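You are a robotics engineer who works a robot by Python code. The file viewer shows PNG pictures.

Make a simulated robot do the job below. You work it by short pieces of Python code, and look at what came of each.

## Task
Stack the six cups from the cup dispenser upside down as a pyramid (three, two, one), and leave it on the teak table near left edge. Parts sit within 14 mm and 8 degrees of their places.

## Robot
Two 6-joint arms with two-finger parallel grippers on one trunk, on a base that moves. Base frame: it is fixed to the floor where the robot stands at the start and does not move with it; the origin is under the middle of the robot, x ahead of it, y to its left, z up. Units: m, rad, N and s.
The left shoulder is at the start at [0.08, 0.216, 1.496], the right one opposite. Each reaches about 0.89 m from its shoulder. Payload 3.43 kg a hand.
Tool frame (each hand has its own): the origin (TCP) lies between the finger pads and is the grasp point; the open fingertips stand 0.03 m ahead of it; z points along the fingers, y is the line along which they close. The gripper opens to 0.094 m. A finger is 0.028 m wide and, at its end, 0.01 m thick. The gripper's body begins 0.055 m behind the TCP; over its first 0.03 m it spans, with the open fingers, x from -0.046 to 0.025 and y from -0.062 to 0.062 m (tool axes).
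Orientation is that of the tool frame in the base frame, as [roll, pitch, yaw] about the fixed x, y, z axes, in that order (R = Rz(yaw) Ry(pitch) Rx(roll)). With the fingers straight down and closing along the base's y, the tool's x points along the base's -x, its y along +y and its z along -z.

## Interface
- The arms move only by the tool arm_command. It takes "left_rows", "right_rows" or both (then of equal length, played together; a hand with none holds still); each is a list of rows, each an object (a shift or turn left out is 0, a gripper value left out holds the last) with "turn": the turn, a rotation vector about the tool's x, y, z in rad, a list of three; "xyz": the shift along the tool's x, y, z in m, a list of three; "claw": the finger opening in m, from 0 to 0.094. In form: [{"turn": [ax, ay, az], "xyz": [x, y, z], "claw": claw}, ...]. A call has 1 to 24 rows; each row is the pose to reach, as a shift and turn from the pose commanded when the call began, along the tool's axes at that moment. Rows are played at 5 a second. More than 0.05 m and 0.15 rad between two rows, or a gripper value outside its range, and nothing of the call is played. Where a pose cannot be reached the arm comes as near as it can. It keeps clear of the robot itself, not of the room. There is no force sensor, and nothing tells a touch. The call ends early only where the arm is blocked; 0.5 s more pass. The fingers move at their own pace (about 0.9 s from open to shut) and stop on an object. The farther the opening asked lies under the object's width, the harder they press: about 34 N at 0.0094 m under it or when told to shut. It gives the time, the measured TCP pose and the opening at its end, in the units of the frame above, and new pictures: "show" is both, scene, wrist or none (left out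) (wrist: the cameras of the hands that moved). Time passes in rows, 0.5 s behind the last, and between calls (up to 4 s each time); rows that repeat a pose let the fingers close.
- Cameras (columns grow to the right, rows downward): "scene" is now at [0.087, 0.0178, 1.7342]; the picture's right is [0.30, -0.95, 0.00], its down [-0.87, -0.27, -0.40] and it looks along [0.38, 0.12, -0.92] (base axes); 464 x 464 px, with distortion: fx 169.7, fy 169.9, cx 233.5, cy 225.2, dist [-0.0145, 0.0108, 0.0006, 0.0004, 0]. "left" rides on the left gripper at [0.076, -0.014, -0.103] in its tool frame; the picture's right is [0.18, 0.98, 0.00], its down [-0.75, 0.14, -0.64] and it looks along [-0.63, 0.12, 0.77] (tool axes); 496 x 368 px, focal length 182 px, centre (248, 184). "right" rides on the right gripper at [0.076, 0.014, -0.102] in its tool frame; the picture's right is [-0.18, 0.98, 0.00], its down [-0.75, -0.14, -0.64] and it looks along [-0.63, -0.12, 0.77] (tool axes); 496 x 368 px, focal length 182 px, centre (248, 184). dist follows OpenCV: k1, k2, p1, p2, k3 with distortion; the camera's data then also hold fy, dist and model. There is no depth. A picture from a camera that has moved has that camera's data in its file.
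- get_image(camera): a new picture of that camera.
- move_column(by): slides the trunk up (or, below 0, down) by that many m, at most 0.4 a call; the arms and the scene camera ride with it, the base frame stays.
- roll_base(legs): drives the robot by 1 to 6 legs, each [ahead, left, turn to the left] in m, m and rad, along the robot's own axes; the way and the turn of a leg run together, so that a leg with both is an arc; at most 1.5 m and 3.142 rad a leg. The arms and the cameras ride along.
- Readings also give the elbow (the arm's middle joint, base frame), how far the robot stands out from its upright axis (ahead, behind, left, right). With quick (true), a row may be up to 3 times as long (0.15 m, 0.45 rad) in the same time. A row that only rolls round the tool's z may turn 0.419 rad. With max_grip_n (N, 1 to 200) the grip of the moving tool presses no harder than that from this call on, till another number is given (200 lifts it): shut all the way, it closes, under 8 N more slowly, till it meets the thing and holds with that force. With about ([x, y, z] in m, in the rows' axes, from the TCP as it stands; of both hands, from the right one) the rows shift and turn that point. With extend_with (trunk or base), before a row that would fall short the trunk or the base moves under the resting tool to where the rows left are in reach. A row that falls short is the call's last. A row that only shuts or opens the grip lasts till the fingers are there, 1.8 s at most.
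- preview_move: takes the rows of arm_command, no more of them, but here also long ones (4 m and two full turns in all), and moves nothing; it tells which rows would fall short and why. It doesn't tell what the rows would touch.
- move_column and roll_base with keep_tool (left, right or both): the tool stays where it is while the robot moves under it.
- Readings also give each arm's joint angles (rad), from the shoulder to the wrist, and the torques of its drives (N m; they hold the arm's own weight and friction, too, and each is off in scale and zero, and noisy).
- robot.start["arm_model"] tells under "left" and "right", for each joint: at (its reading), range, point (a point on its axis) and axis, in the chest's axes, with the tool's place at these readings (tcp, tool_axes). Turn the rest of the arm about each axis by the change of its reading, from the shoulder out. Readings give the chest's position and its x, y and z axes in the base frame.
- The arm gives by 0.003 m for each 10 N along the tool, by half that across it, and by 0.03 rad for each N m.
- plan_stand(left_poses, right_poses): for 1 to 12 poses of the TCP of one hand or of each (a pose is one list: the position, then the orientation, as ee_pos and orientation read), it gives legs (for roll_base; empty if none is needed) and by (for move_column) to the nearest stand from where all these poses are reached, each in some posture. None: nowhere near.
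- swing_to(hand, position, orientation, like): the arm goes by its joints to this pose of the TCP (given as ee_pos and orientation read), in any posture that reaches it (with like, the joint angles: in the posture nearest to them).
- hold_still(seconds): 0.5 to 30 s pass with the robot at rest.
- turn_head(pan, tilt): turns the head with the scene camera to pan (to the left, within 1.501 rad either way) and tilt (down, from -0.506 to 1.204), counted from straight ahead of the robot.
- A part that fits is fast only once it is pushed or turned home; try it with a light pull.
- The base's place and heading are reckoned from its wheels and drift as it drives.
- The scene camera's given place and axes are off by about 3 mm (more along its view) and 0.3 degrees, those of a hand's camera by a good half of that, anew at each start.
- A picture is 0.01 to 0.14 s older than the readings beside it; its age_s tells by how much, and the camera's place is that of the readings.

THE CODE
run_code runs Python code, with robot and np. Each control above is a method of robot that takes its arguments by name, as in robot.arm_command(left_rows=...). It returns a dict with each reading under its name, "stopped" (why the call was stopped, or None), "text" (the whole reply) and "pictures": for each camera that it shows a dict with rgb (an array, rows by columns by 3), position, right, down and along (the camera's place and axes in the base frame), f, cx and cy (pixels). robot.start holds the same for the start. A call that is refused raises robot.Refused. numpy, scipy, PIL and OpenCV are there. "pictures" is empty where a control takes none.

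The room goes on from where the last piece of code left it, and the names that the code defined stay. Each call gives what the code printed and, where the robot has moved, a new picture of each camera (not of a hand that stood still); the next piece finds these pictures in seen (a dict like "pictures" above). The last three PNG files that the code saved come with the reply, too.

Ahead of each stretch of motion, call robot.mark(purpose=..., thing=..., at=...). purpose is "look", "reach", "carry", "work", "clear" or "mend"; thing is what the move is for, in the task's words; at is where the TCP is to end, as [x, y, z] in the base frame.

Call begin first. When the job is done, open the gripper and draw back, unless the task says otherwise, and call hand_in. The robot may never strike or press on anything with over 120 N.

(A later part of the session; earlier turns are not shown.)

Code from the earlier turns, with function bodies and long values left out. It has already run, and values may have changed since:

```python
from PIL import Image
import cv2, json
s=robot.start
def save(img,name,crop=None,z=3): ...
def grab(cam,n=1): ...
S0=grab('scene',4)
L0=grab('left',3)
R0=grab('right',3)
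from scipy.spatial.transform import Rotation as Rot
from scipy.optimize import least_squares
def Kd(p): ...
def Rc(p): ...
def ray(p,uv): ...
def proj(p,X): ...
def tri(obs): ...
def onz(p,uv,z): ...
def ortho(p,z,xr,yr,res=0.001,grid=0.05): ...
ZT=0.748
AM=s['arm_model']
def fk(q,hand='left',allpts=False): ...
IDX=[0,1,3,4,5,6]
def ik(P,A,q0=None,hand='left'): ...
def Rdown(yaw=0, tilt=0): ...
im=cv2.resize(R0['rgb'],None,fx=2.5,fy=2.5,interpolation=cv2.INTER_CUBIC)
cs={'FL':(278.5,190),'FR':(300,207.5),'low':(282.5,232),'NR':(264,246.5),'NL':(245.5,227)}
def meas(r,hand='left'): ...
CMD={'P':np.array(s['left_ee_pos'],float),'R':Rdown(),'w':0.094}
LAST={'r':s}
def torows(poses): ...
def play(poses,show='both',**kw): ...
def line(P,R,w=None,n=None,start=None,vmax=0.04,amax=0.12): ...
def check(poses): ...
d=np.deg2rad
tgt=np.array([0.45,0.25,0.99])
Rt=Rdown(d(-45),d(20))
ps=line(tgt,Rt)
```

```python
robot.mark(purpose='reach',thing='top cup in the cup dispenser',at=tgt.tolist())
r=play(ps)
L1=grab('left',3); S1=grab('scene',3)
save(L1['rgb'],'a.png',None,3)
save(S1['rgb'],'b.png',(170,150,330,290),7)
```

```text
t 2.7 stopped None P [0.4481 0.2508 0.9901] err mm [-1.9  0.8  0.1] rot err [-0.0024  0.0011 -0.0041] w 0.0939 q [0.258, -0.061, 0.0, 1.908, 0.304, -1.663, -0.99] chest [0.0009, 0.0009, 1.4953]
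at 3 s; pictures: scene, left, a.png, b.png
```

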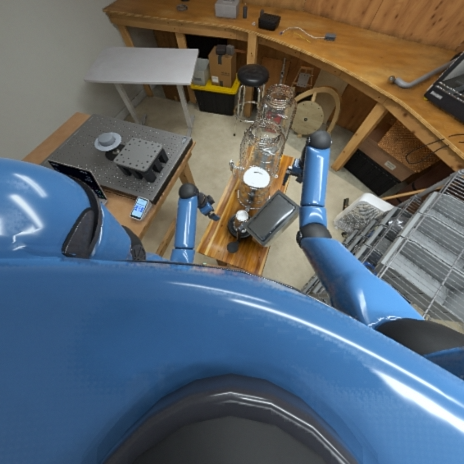

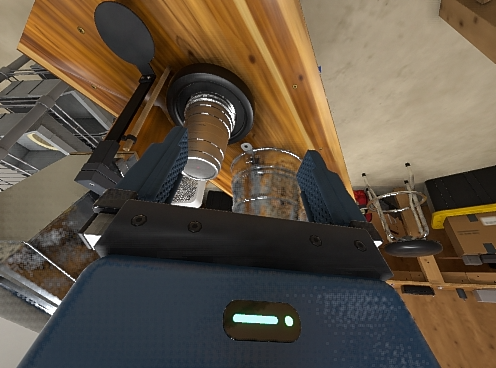

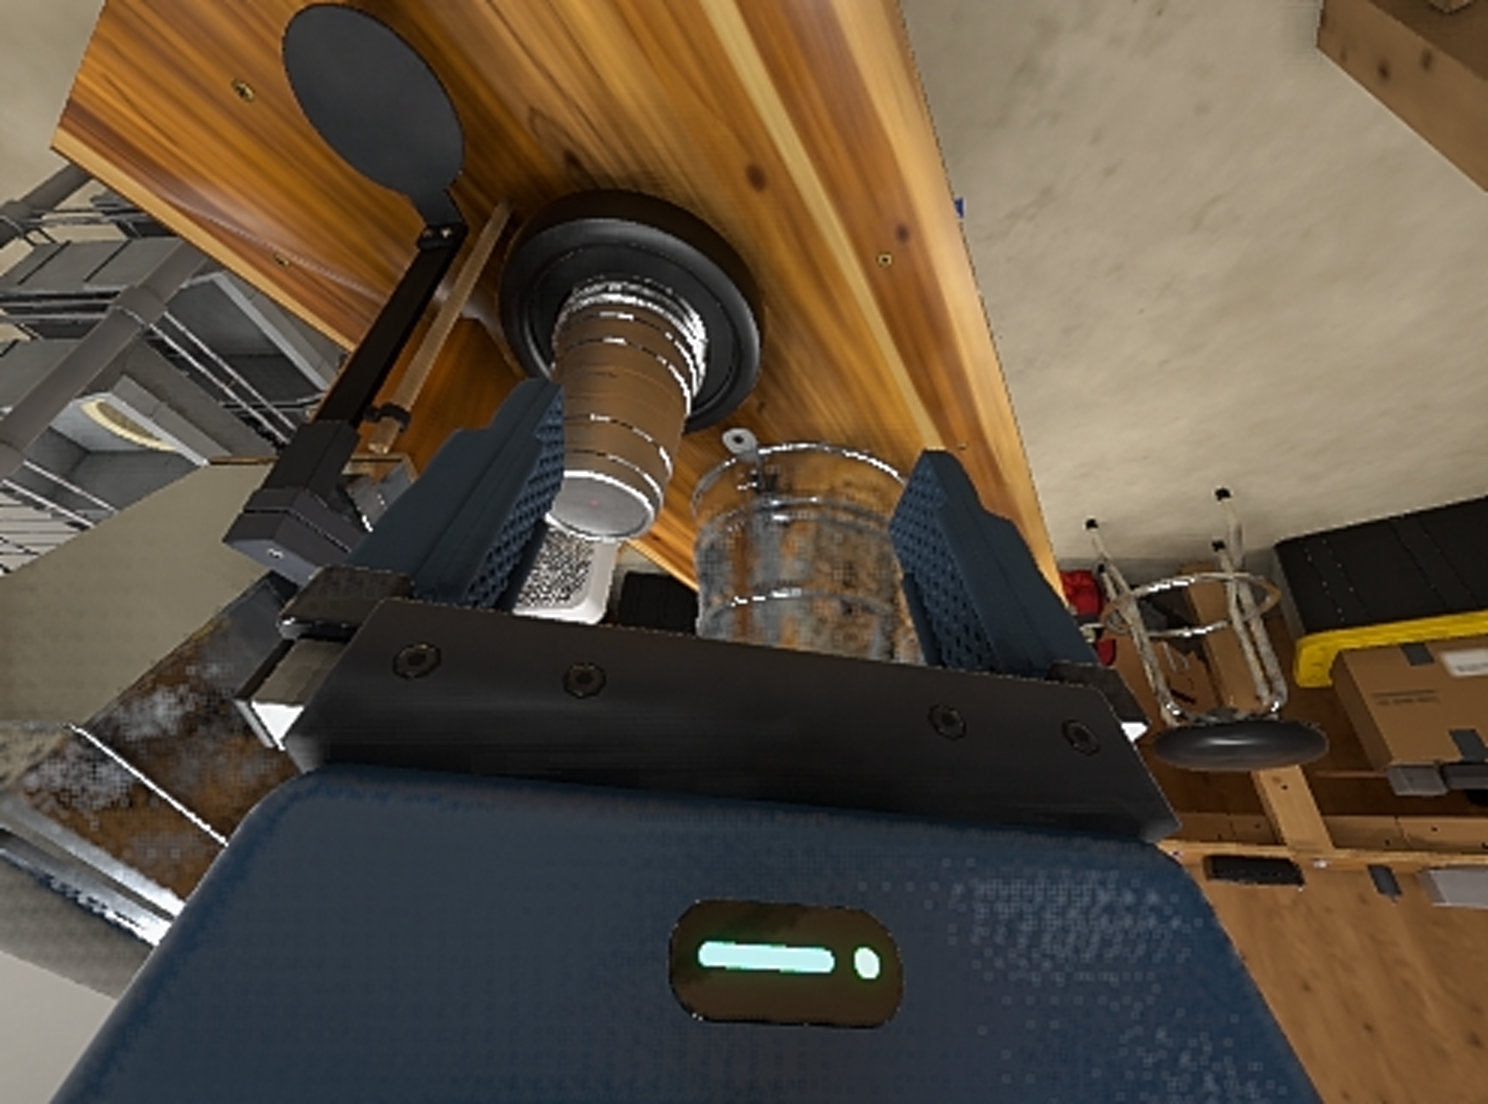

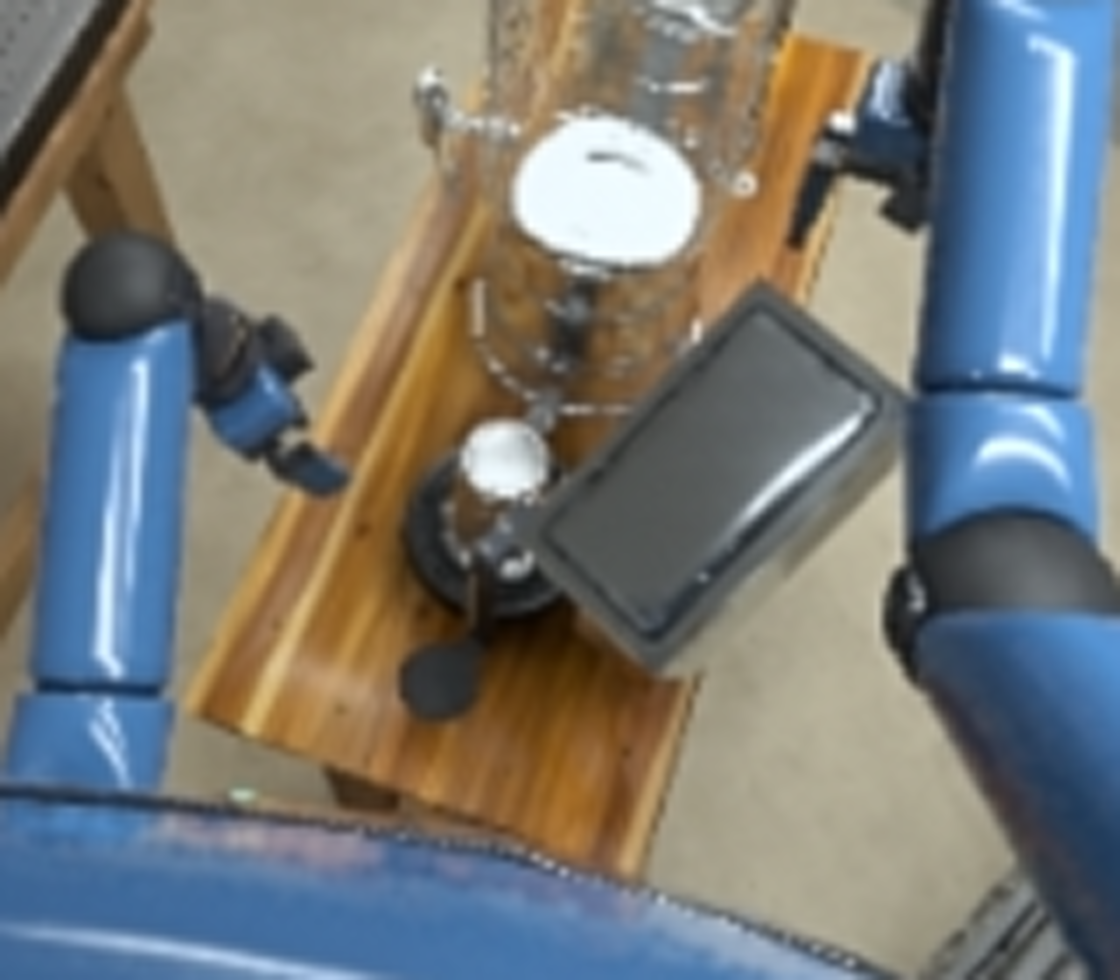

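```python
save(L1['rgb'][::-1,::-1].copy(),'a.png',(496-290,368-368,496,368),4)
save(L1['rgb'],'b.png',(150,50,270,200),8)
save(L1['rgb'],'c.png',(0,40,190,340),4)
print('disc',tri([(L1,(372/3,100/3)),(S1,(170+440/7,150+680/7))]))
print('pink',tri([(L1,(595/3,504/3)),(L0,(7.2,27))]))
print('tab',tri([(L1,(739/3,439/3)),(L0,(115.4,107)),(R0,(340,59.2))]))
print('knot',tri([(L1,(756/3,178/3)),(L0,(862/5,100/5))]))
print('screw',tri([(L1,(884/3,260/3)),(L0,(984/5,399/5))]))
print('knot2',tri([(L1,(903/3,233/3)),(L0,(1024/5,381/5))]))
print('joint',tri([(L1,(275/3,552/3)),(S1,(170+487/7,150+545/7))]))
```

```text
disc (array([0.3499, 0.1068, 0.7809]), [[2.0, 3.7], [-0.4, 0.5]])
pink (array([0.5083, 0.1041, 0.8952]), [[-0.1, 0.1], [0.4, 0.2]])
tab (array([0.634 , 0.0968, 0.7486]), [[-0.4, 0.2], [0.7, 0.2], [0.0, -0.1]])
knot (array([0.476 , 0.2213, 0.7492]), [[-0.3, 0.3], [0.5, 0.1]])
screw (array([0.5533, 0.2593, 0.7489]), [[-0.3, 0.2], [0.3, 0.0]])
knot2 (array([0.5447, 0.2739, 0.7485]), [[-0.4, 0.3], [0.4, 0.0]])
joint (array([0.4007, 0.0855, 0.9757]), [[0.3, 0.3], [-0.0, 0.1]])
at 3 s; pictures: a.png, b.png, c.png
```

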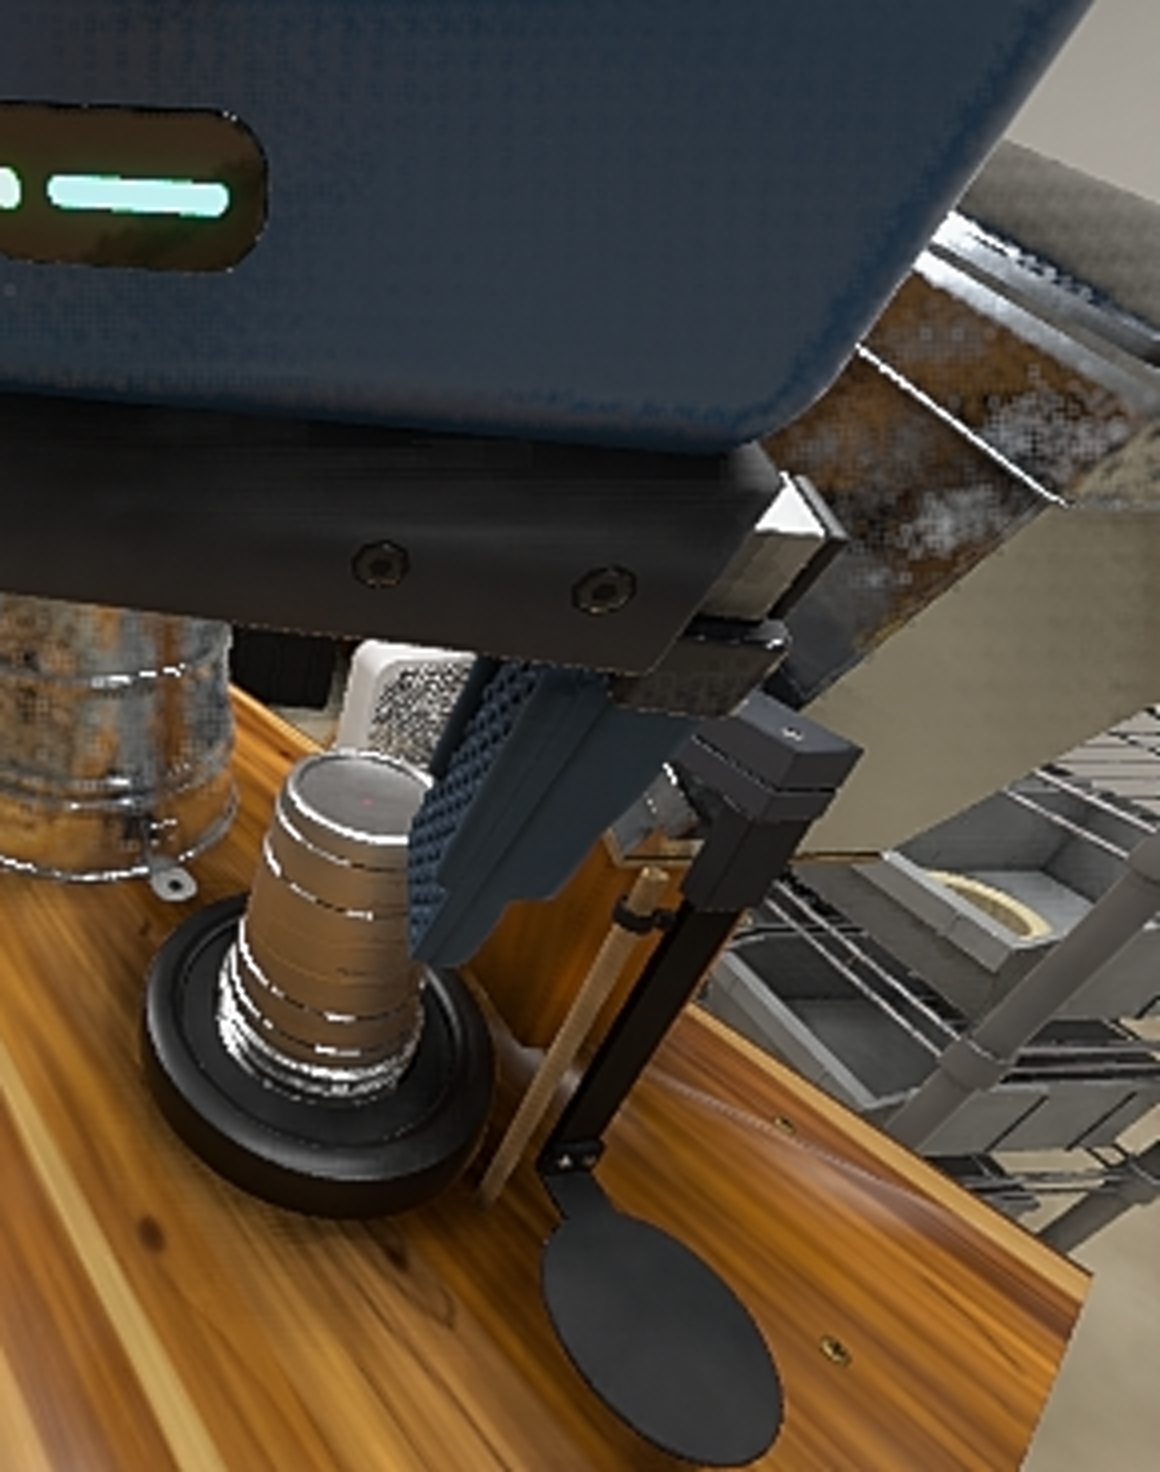

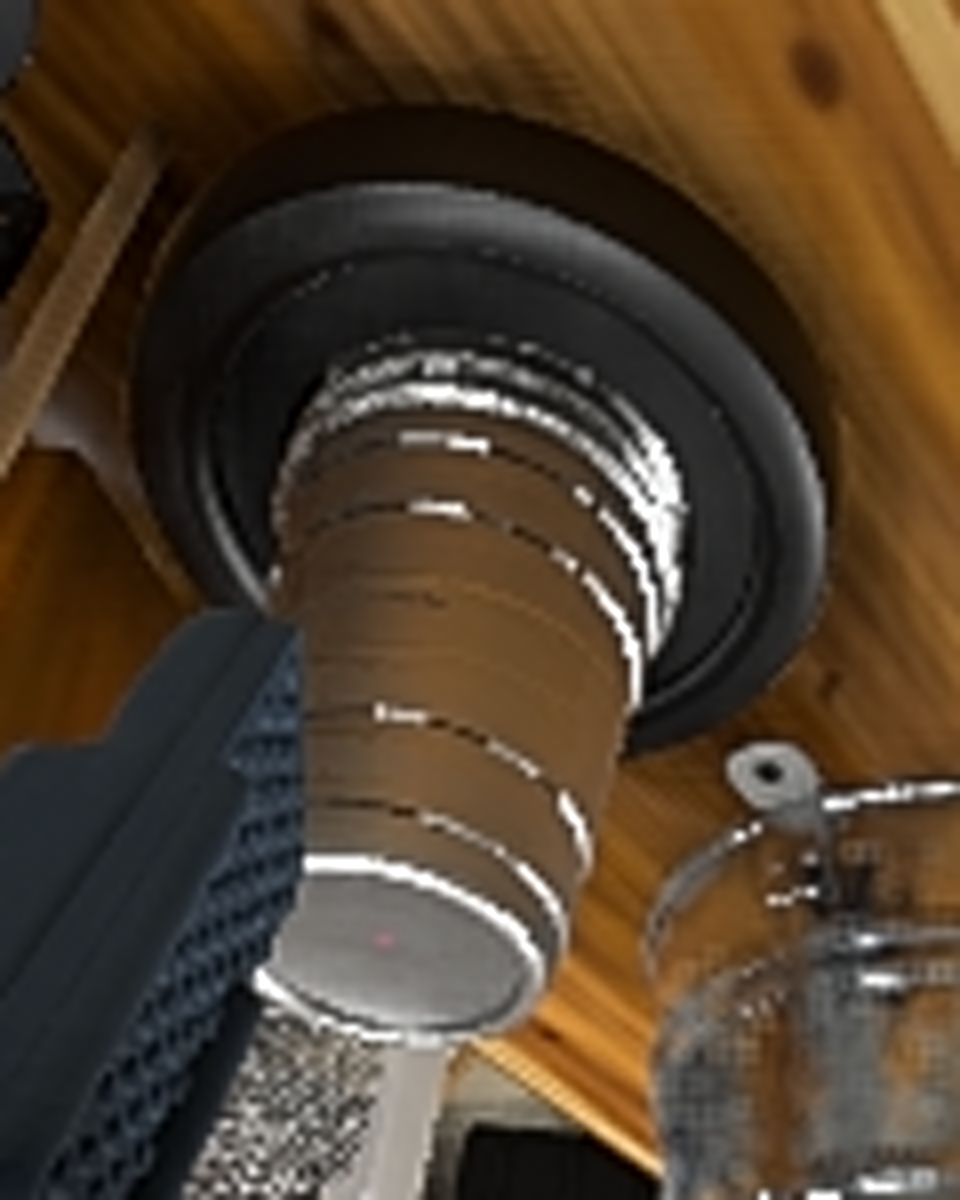

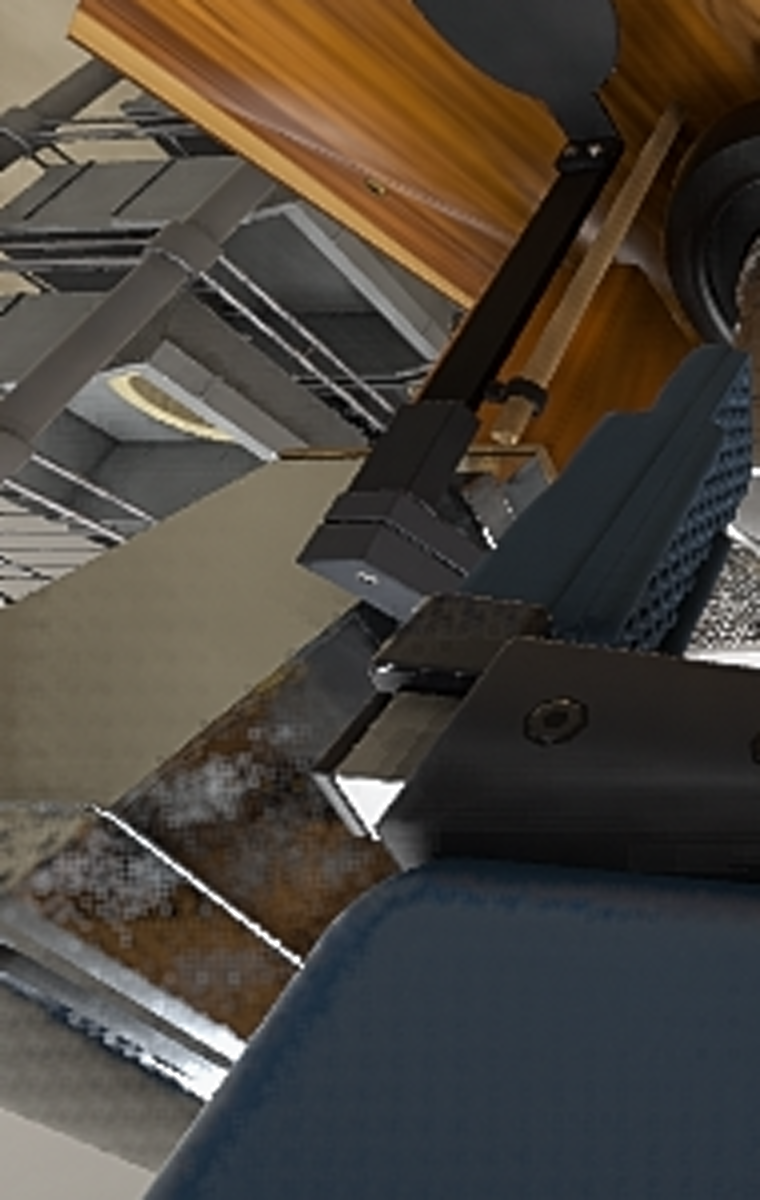

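```python
ZT=0.7488
def circ(c,z,r,n=200):
    a=np.linspace(0,2*np.pi,n); return np.c_[c[0]+r*np.cos(a),c[1]+r*np.sin(a),np.full(n,z)]
def overlay(p,curves,crop,z,name=None,pts=[]):
    img=p['rgb'][crop[1]:crop[3],crop[0]:crop[2]]
    im=cv2.resize(img,None,fx=z,fy=z,interpolation=cv2.INTER_CUBIC)
    for C,col in curves:
        u=(proj(p,C)-crop[:2])*z-0.5
        for q in u:
            if np.abs(q).max()<5000: cv2.circle(im,(int(round(q[0])),int(round(q[1]))),1,col,-1)
    if name: Image.fromarray(im).save(name)
    return im
# for points on the near side of a ring: z,r given the axis
def fitring(obs,c0,z0,r0,fixc=False):
    def f(x):
        c=c0 if fixc else x[2:4]
        out=[]
        for p,pts in obs:
            U=proj(p,circ(c,x[0],x[1],1500))
            for q in pts:
                dd=np.linalg.norm(U-q,axis=1); i=dd.argmin(); j=(i+1)%1499; t=U[j]-U[i-1]; t/=np.linalg.norm(t)
                out.append((q-U[i])@np.array([-t[1],t[0]]))
        return np.array(out)
    r=least_squares(f,[z0,r0]+([] if fixc else list(c0)),diff_step=1e-4,x_scale=0.01)
    return r.x.round(4),np.sqrt(np.mean(r.fun**2)).round(2)
a1=lambda L:[np.array([150+x/8,50+y/8]) for x,y in L]
a0=lambda L:[np.array([x/5,y/5]) for x,y in L]
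top=fitring([(L1,a1([(310,862),(380,866),(450,886),(510,925),(540,975),(500,1028),(420,1040),(330,1022),(265,985)])),(L0,a0([(75,5),(130,65),(180,150),(205,240),(195,305),(140,325),(60,305),(5,270)]))],(0.508,0.104),0.895,0.028)
print('top',top)
c=top[0][2:]
print('ring1',fitring([(L1,a1([(320,802),(440,822),(500,860),(555,920)])),(L0,a0([(140,10),(215,100),(265,210),(270,280),(245,325)]))],c,0.88,0.03))
print('ring2',fitring([(L1,a1([(320,712),(400,714),(510,755),(575,815)])),(L0,a0([(235,10),(300,90),(345,190),(353,260),(325,320)]))],c,0.86,0.03))
print('ring3',fitring([(L1,a1([(330,520),(440,508),(565,558),(620,635)])),(L0,a0([(410,10),(475,95),(510,200),(505,280),(475,318)]))],c,0.82,0.035))
print('ring4',fitring([(L1,a1([(350,450),(440,440),(583,494),(640,580)])),(L0,a0([(455,5),(520,95),(560,215),(550,280),(520,318)]))],c,0.8,0.036))
print('rim1',fitring([(L1,a1([(350,408),(440,395),(560,428),(630,500),(665,600)])),(L0,a0([(500,5),(550,75),(585,170),(590,230)]))],c,0.79,0.04))
print('base top',fitring([(L1,a1([(300,205),(430,183),(560,210),(700,300),(800,430),(825,540),(760,690)])),(L0,a0([(675,5),(720,100),(735,220),(715,330),(660,410)]))],c,0.77,0.08))
print('base bot',fitring([(L1,a1([(300,130),(430,105),(560,130),(700,210),(800,335)])),(L0,a0([(715,5),(755,100),(773,220),(755,330)]))],c,0.75,0.085))
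```

```text
top (array([0.8983, 0.0312, 0.5083, 0.1032]), np.float64(0.54))
ring1 (array([0.8865, 0.0362, 0.509 , 0.1   ]), np.float64(0.19))
ring2 (array([0.8656, 0.0377, 0.5087, 0.1011]), np.float64(0.33))
ring3 (array([0.8118, 0.0424, 0.5092, 0.1006]), np.float64(0.31))
ring4 (array([0.7915, 0.0446, 0.5098, 0.0994]), np.float64(0.26))
rim1 (array([0.7881, 0.0455, 0.5055, 0.1061]), np.float64(0.24))
base top (array([0.7837, 0.0789, 0.5021, 0.1135]), np.float64(0.64))
base bot (array([0.7566, 0.0806, 0.5026, 0.1121]), np.float64(0.15))
at 3 s; pictures: none, as the robot has not moved
```

```python
c=np.array([0.5083,0.1035])
R_={'ring1':[(L1,a1([(320,802),(440,822),(500,860),(555,920)])),(L0,a0([(140,10),(215,100),(265,210),(270,280),(245,325)]))],
'ring2':[(L1,a1([(320,712),(400,714),(510,755),(575,815)])),(L0,a0([(235,10),(300,90),(345,190),(353,260),(325,320)]))],
'ring3':[(L1,a1([(330,520),(440,508),(565,558),(620,635)])),(L0,a0([(410,10),(475,95),(510,200),(505,280),(475,318)]))],
'ring4':[(L1,a1([(350,450),(440,440),(583,494),(640,580)])),(L0,a0([(455,5),(520,95),(560,215),(550,280),(520,318)]))],
'rim1':[(L1,a1([(350,408),(440,395),(560,428),(630,500),(665,600)])),(L0,a0([(500,5),(550,75),(585,170),(590,230)]))],
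'basetop':[(L1,a1([(300,205),(430,183),(560,210),(700,300),(800,430),(825,540),(760,690)])),(L0,a0([(675,5),(720,100),(735,220),(715,330),(660,410)]))],
'basebot':[(L1,a1([(300,130),(430,105),(560,130),(700,210),(800,335)])),(L0,a0([(715,5),(755,100),(773,220),(755,330)]))]}
fits={}
for k,o in R_.items():
    fits[k]=fitring(o,c,0.82,0.04,True); print(k,fits[k])
cur=[(circ(c,0.8983,0.0312,60),(255,0,0))]+[(circ(c,f[0][0],f[0][1],60),(0,255,0)) for f in fits.values()]
overlay(L1,cur,(150,50,270,200),8,'a.png'); overlay(L0,cur,(0,0,170,110),8,'b.png')
save(L1['rgb'],'c.png',(180,85,245,140),16)
```

```text
ring1 (array([0.8307, 0.0349]), np.float64(9.02))
ring2 (array([0.8672, 0.0367]), np.float64(0.43))
ring3 (array([0.8152, 0.0419]), np.float64(0.44))
ring4 (array([0.797 , 0.0441]), np.float64(0.51))
rim1 (array([0.7836, 0.046 ]), np.float64(0.53))
basetop (array([0.7682, 0.0817]), np.float64(1.24))
basebot (array([0.7414, 0.0832]), np.float64(0.75))
at 3 s; pictures: a.png, b.png, c.png
```

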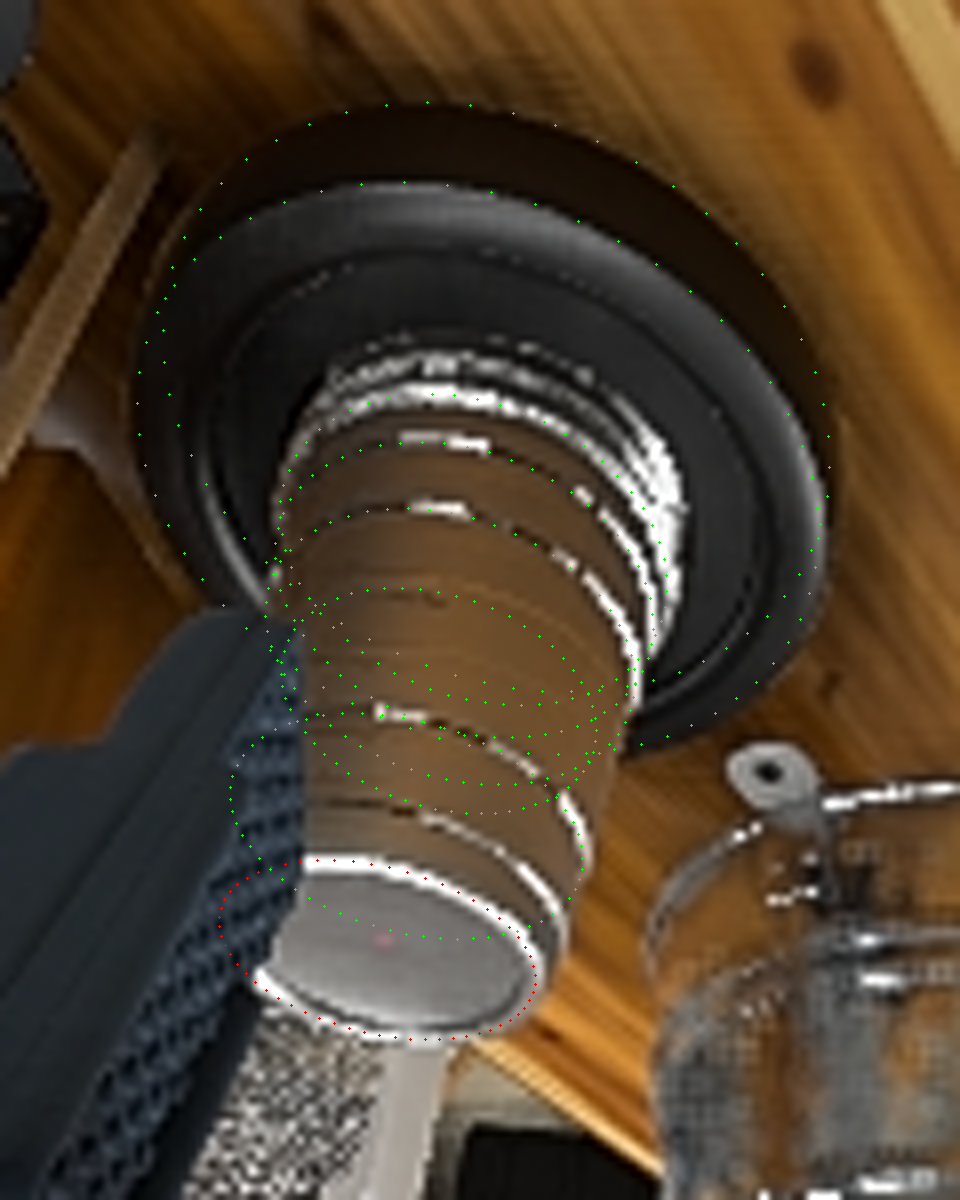

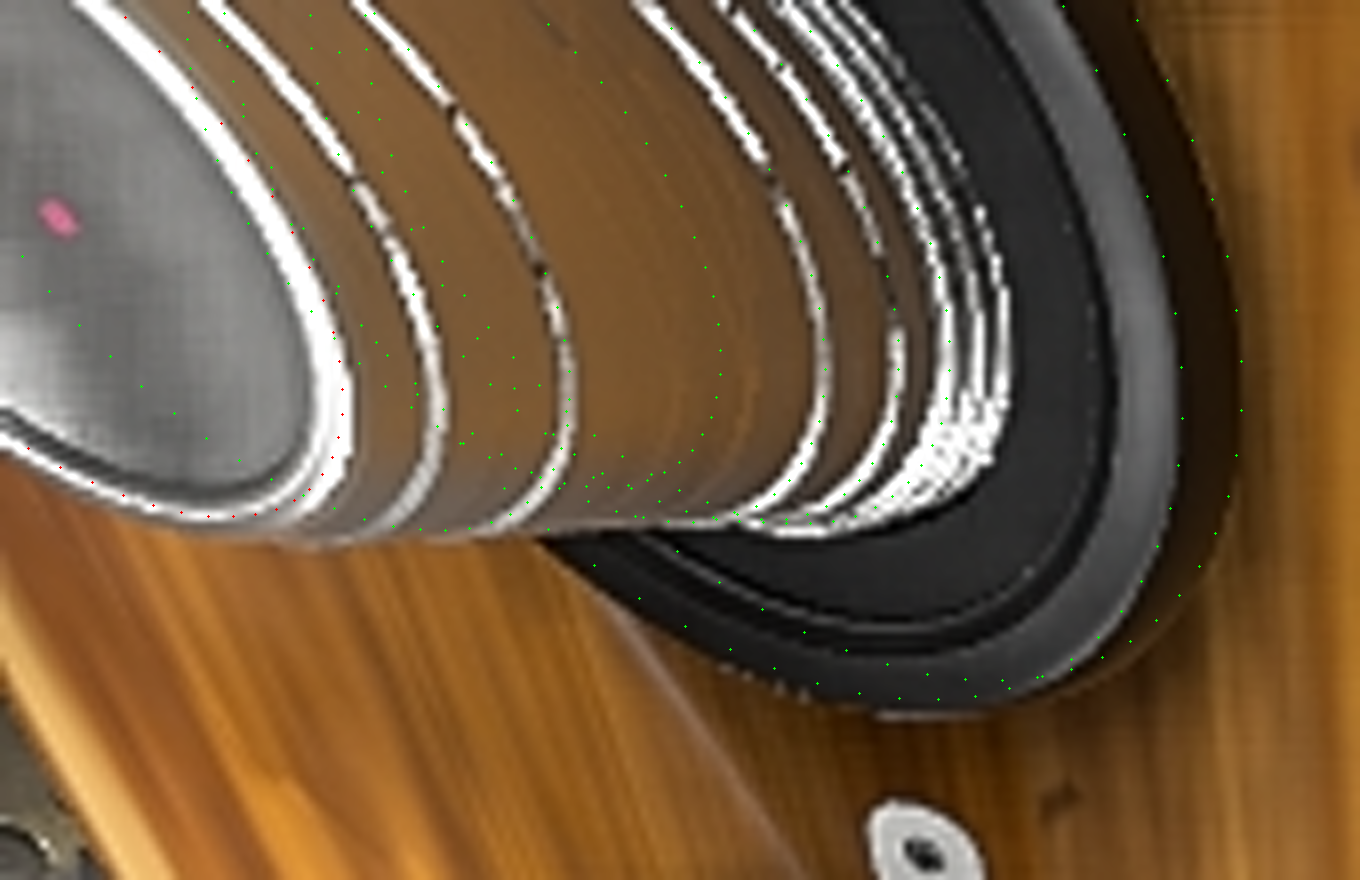

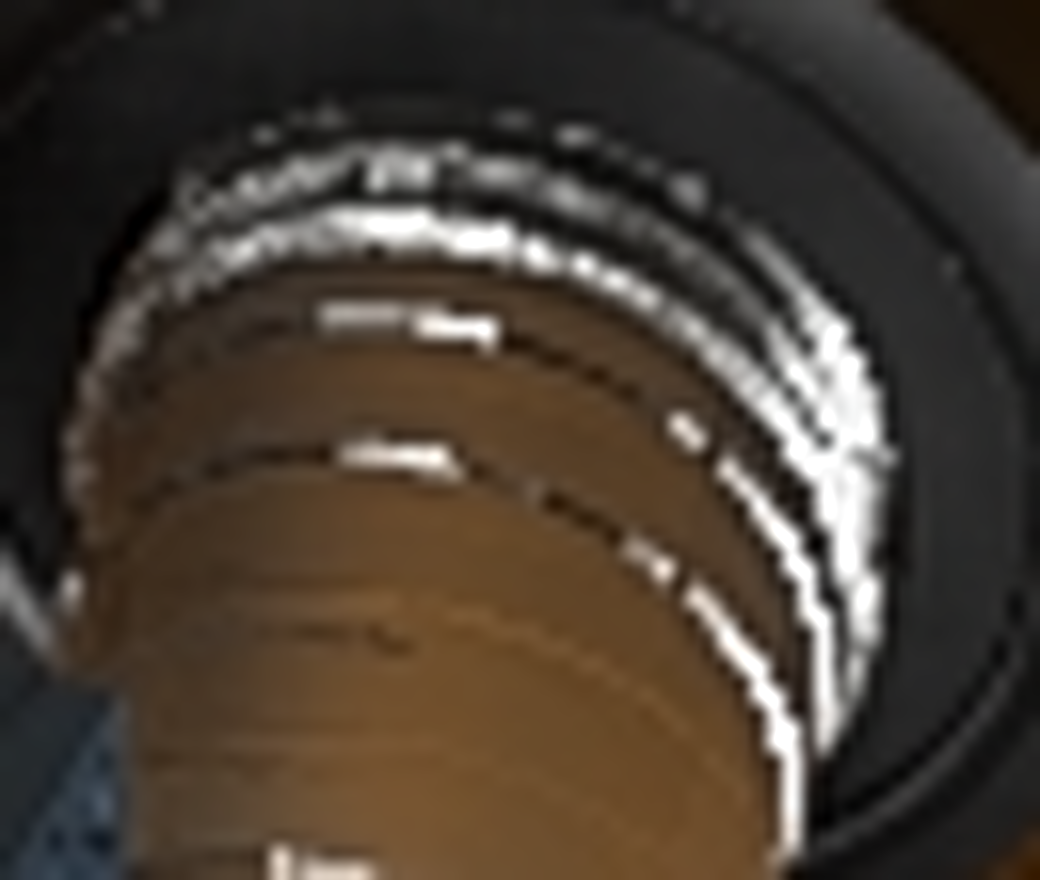

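```python
def bright(img,g=0.6): return (255*(img/255.)**g).astype(np.uint8)
save(bright(L1['rgb']),'a.png',(60,120,160,220),11)
save(bright(S1['rgb']),'b.png',(222,200,272,255),20)
for z in (0.95,0.976,1.0):
    print(z,[onz(L1,(x/4,40+y/4),z)[:2].tolist() for x,y in [(298,562),(345,548),(435,595),(405,620)]])
print(proj(S1,[[0.4007,0.0855,0.9757]]))
print('FL',tri([(R0,(920/2.5,72/2.5)),(S0,(278.5,190))]))
print('NL',tri([(L1,(95/4,40+805/4)),(S0,(245.5,227))]), tri([(L1,(5/4,40+900/4)),(S0,(245.5,227))]))
```

```text
0.95 [[0.3952, 0.0056], [0.4004, 0.0322], [0.4299, 0.0225], [0.433, -0.0129]]
0.976 [[0.3877, 0.0789], [0.3917, 0.0993], [0.4143, 0.0918], [0.4166, 0.0647]]
1.0 [[0.3808, 0.1465], [0.3836, 0.1612], [0.3998, 0.1558], [0.4015, 0.1364]]
[[239.55437423 227.92732008]]
FL (array([ 0.5612, -0.0386,  1.122 ]), [[1.8, 1.3], [0.1, 0.2]])
NL (array([0.3852, 0.0559, 1.0365]), [[2.8, 1.6], [-0.1, 0.5]]) (array([0.3796, 0.055 , 1.0555]), [[0.0, 0.0], [-0.0, 0.0]])
at 3 s; pictures: a.png, b.png
```

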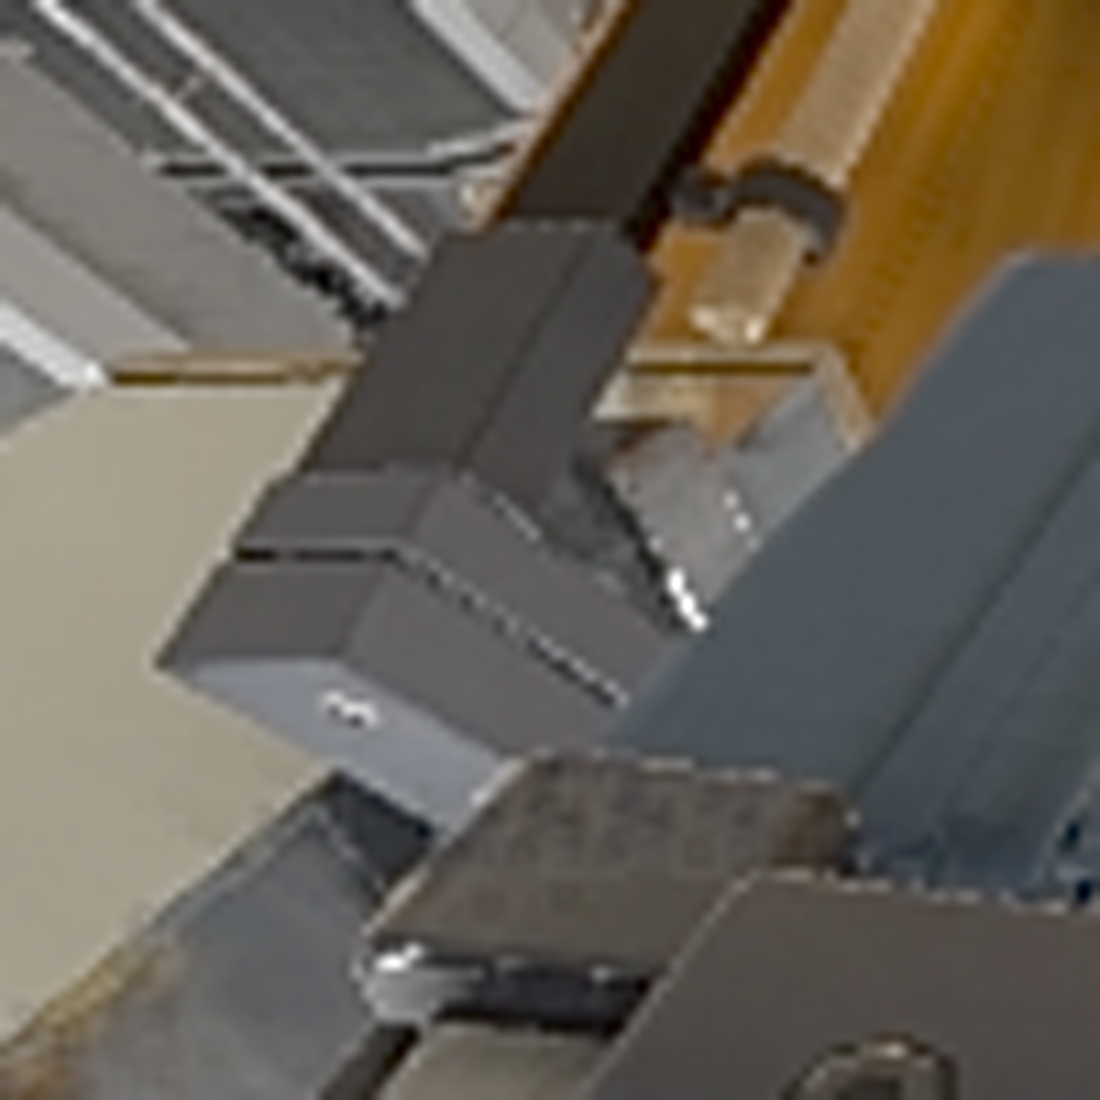

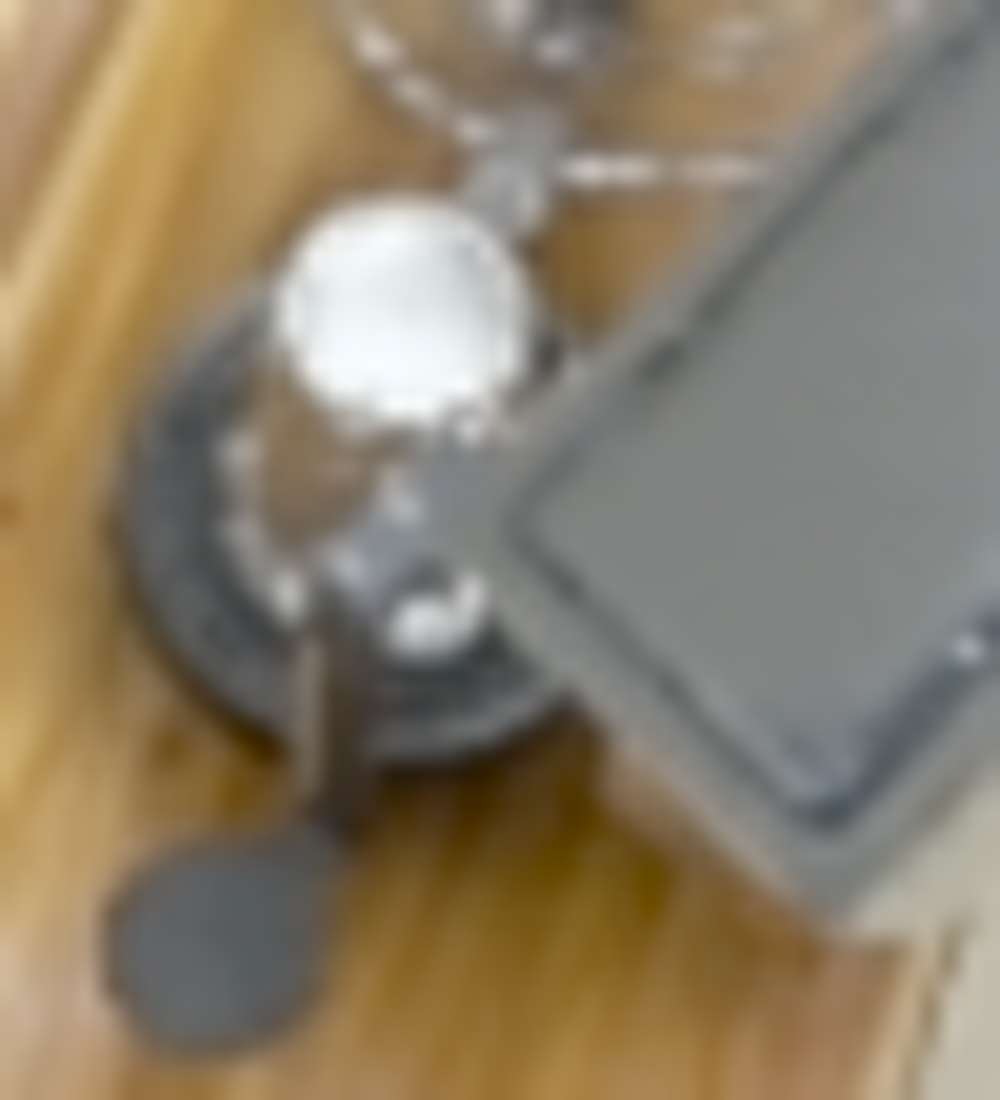

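```python
tgt=np.array([0.48,0.175,1.012]); Rt=Rdown(d(-90),d(20))
ps=line(tgt,Rt); check(ps)
pv=robot.preview_move(left_rows=torows(ps))['text']; print(pv)
if 'every row' in pv:
    robot.mark(purpose='reach',thing='top cup in the cup dispenser',at=tgt.tolist())
    r=play(ps)
    L2=grab('left',3); S2=grab('scene',3)
    save(bright(L2['rgb'],0.75)[::-1,::-1].copy(),'a.png',None,3)
    save(S2['rgb'],'b.png',(170,150,330,290),7)
```

```text
rows 10 end q [ 0.07  0.14  0.    1.74  0.37 -1.89 -1.53] limit margin 0.118
every row is in reach
t 5.2 stopped None P [0.4798 0.1744 1.0107] err mm [-0.2 -0.6 -1.3] rot err [-0.0009 -0.0006 -0.0026] w 0.0939 q [0.075, 0.138, 0.0, 1.745, 0.368, -1.888, -1.532] chest [0.0008, 0.0009, 1.4953]
at 5 s; pictures: scene, left, a.png, b.png
```

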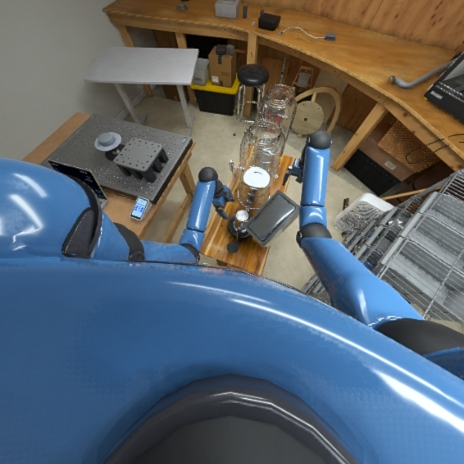

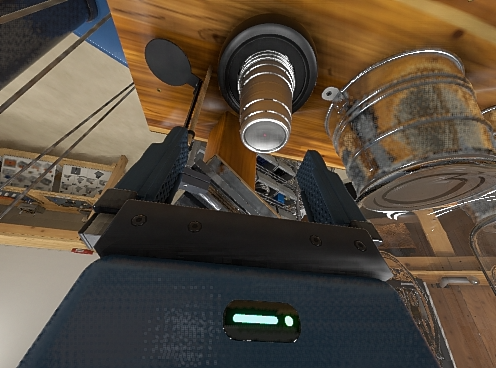

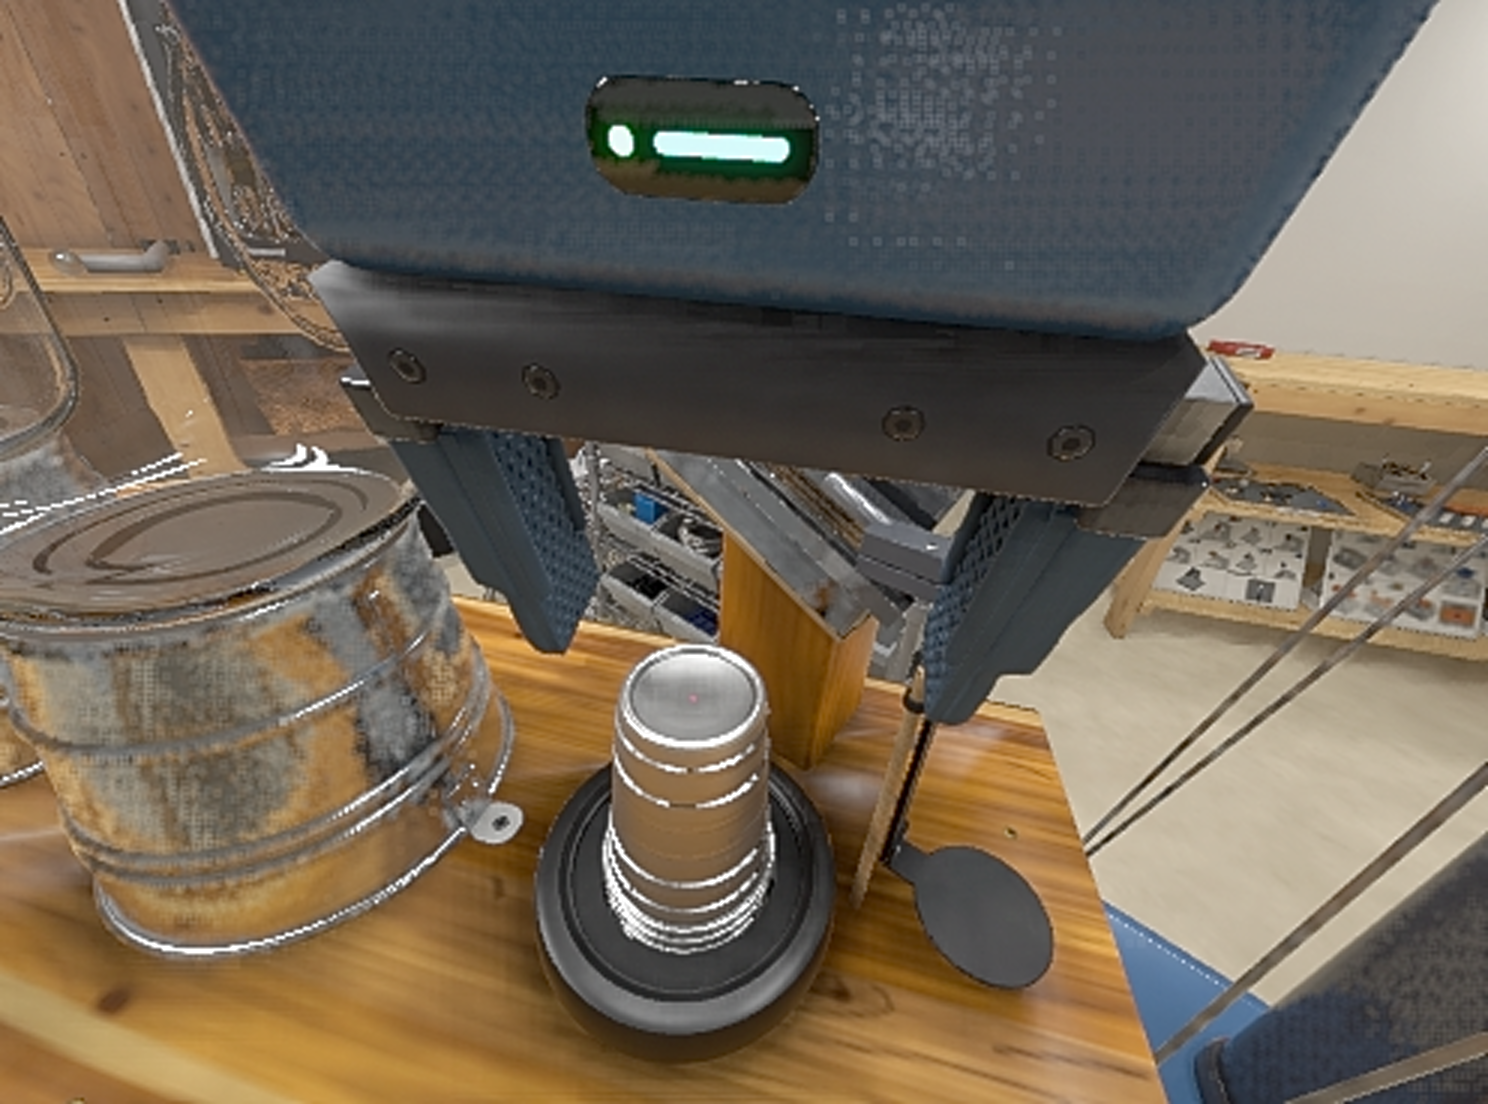

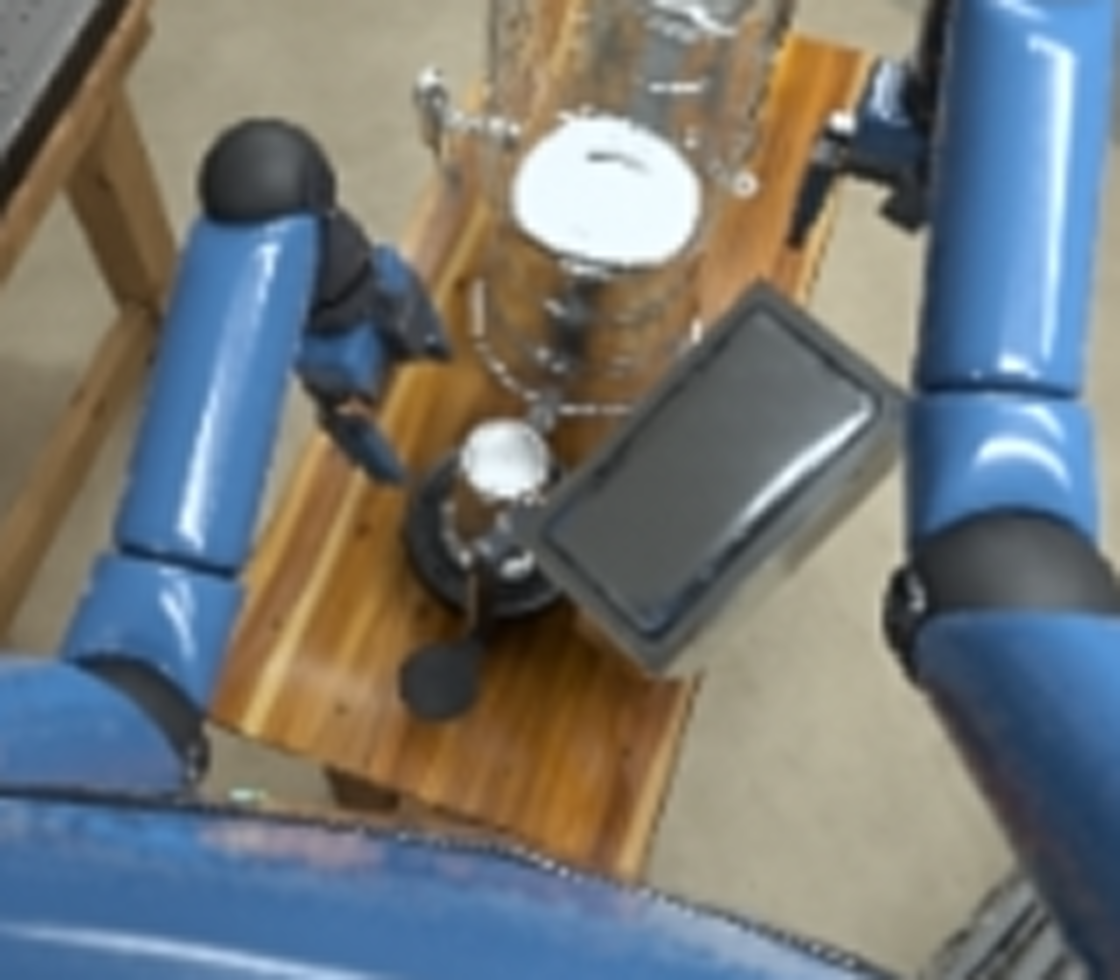

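```python
ro=lambda X,Y:np.array([496-X/3,368-Y/3])
print('screw',tri([(L2,ro(933,545)),(L1,(60+350/11,120+708/11))]))
print('bar end',onz(L2,ro(863,535),0.976),onz(L2,ro(870,525),0.976))
print('pink',tri([(L1,(150+385/8,50+939/8)),(L0,(58/8,218/8)),(L2,ro(693,698))]))
print('tab',tri([(L1,(150+768/8,50+772/8)),(L0,(924/8,856/8)),(L2,ro(500,822))]))
print('wedge corner',tri([(L2,ro(838,637)),(L1,(60+830/11,120+345/11))]))
print('wedge foot',onz(L2,ro(808,768),ZT))
save(bright(L2['rgb'],0.7),'a.png',(170,120,310,230),9)
save(L2['rgb'],'b.png',(210,15,325,160),8)
Image.fromarray(ortho(L2,ZT,(0.22,0.75),(-0.15,0.36),0.0005)).save('c.png')
```

```text
screw (array([0.4079, 0.0412, 0.959 ]), [[-0.2, 0.4], [0.5, -0.3]])
bar end [0.4449 0.0752 0.976 ] [0.4418 0.0649 0.976 ]
pink (array([0.5095, 0.1014, 0.8924]), [[-0.2, 0.2], [0.9, 0.8], [-0.3, -0.1]])
tab (array([0.6346, 0.096 , 0.7482]), [[-0.2, 0.2], [0.4, 0.4], [-0.4, -0.2]])
wedge corner (array([0.4416, 0.011 , 0.8694]), [[0.4, -0.7], [-0.8, 0.5]])
wedge foot [0.4447 0.0115 0.7488]
at 5 s; pictures: a.png, b.png, c.png
```

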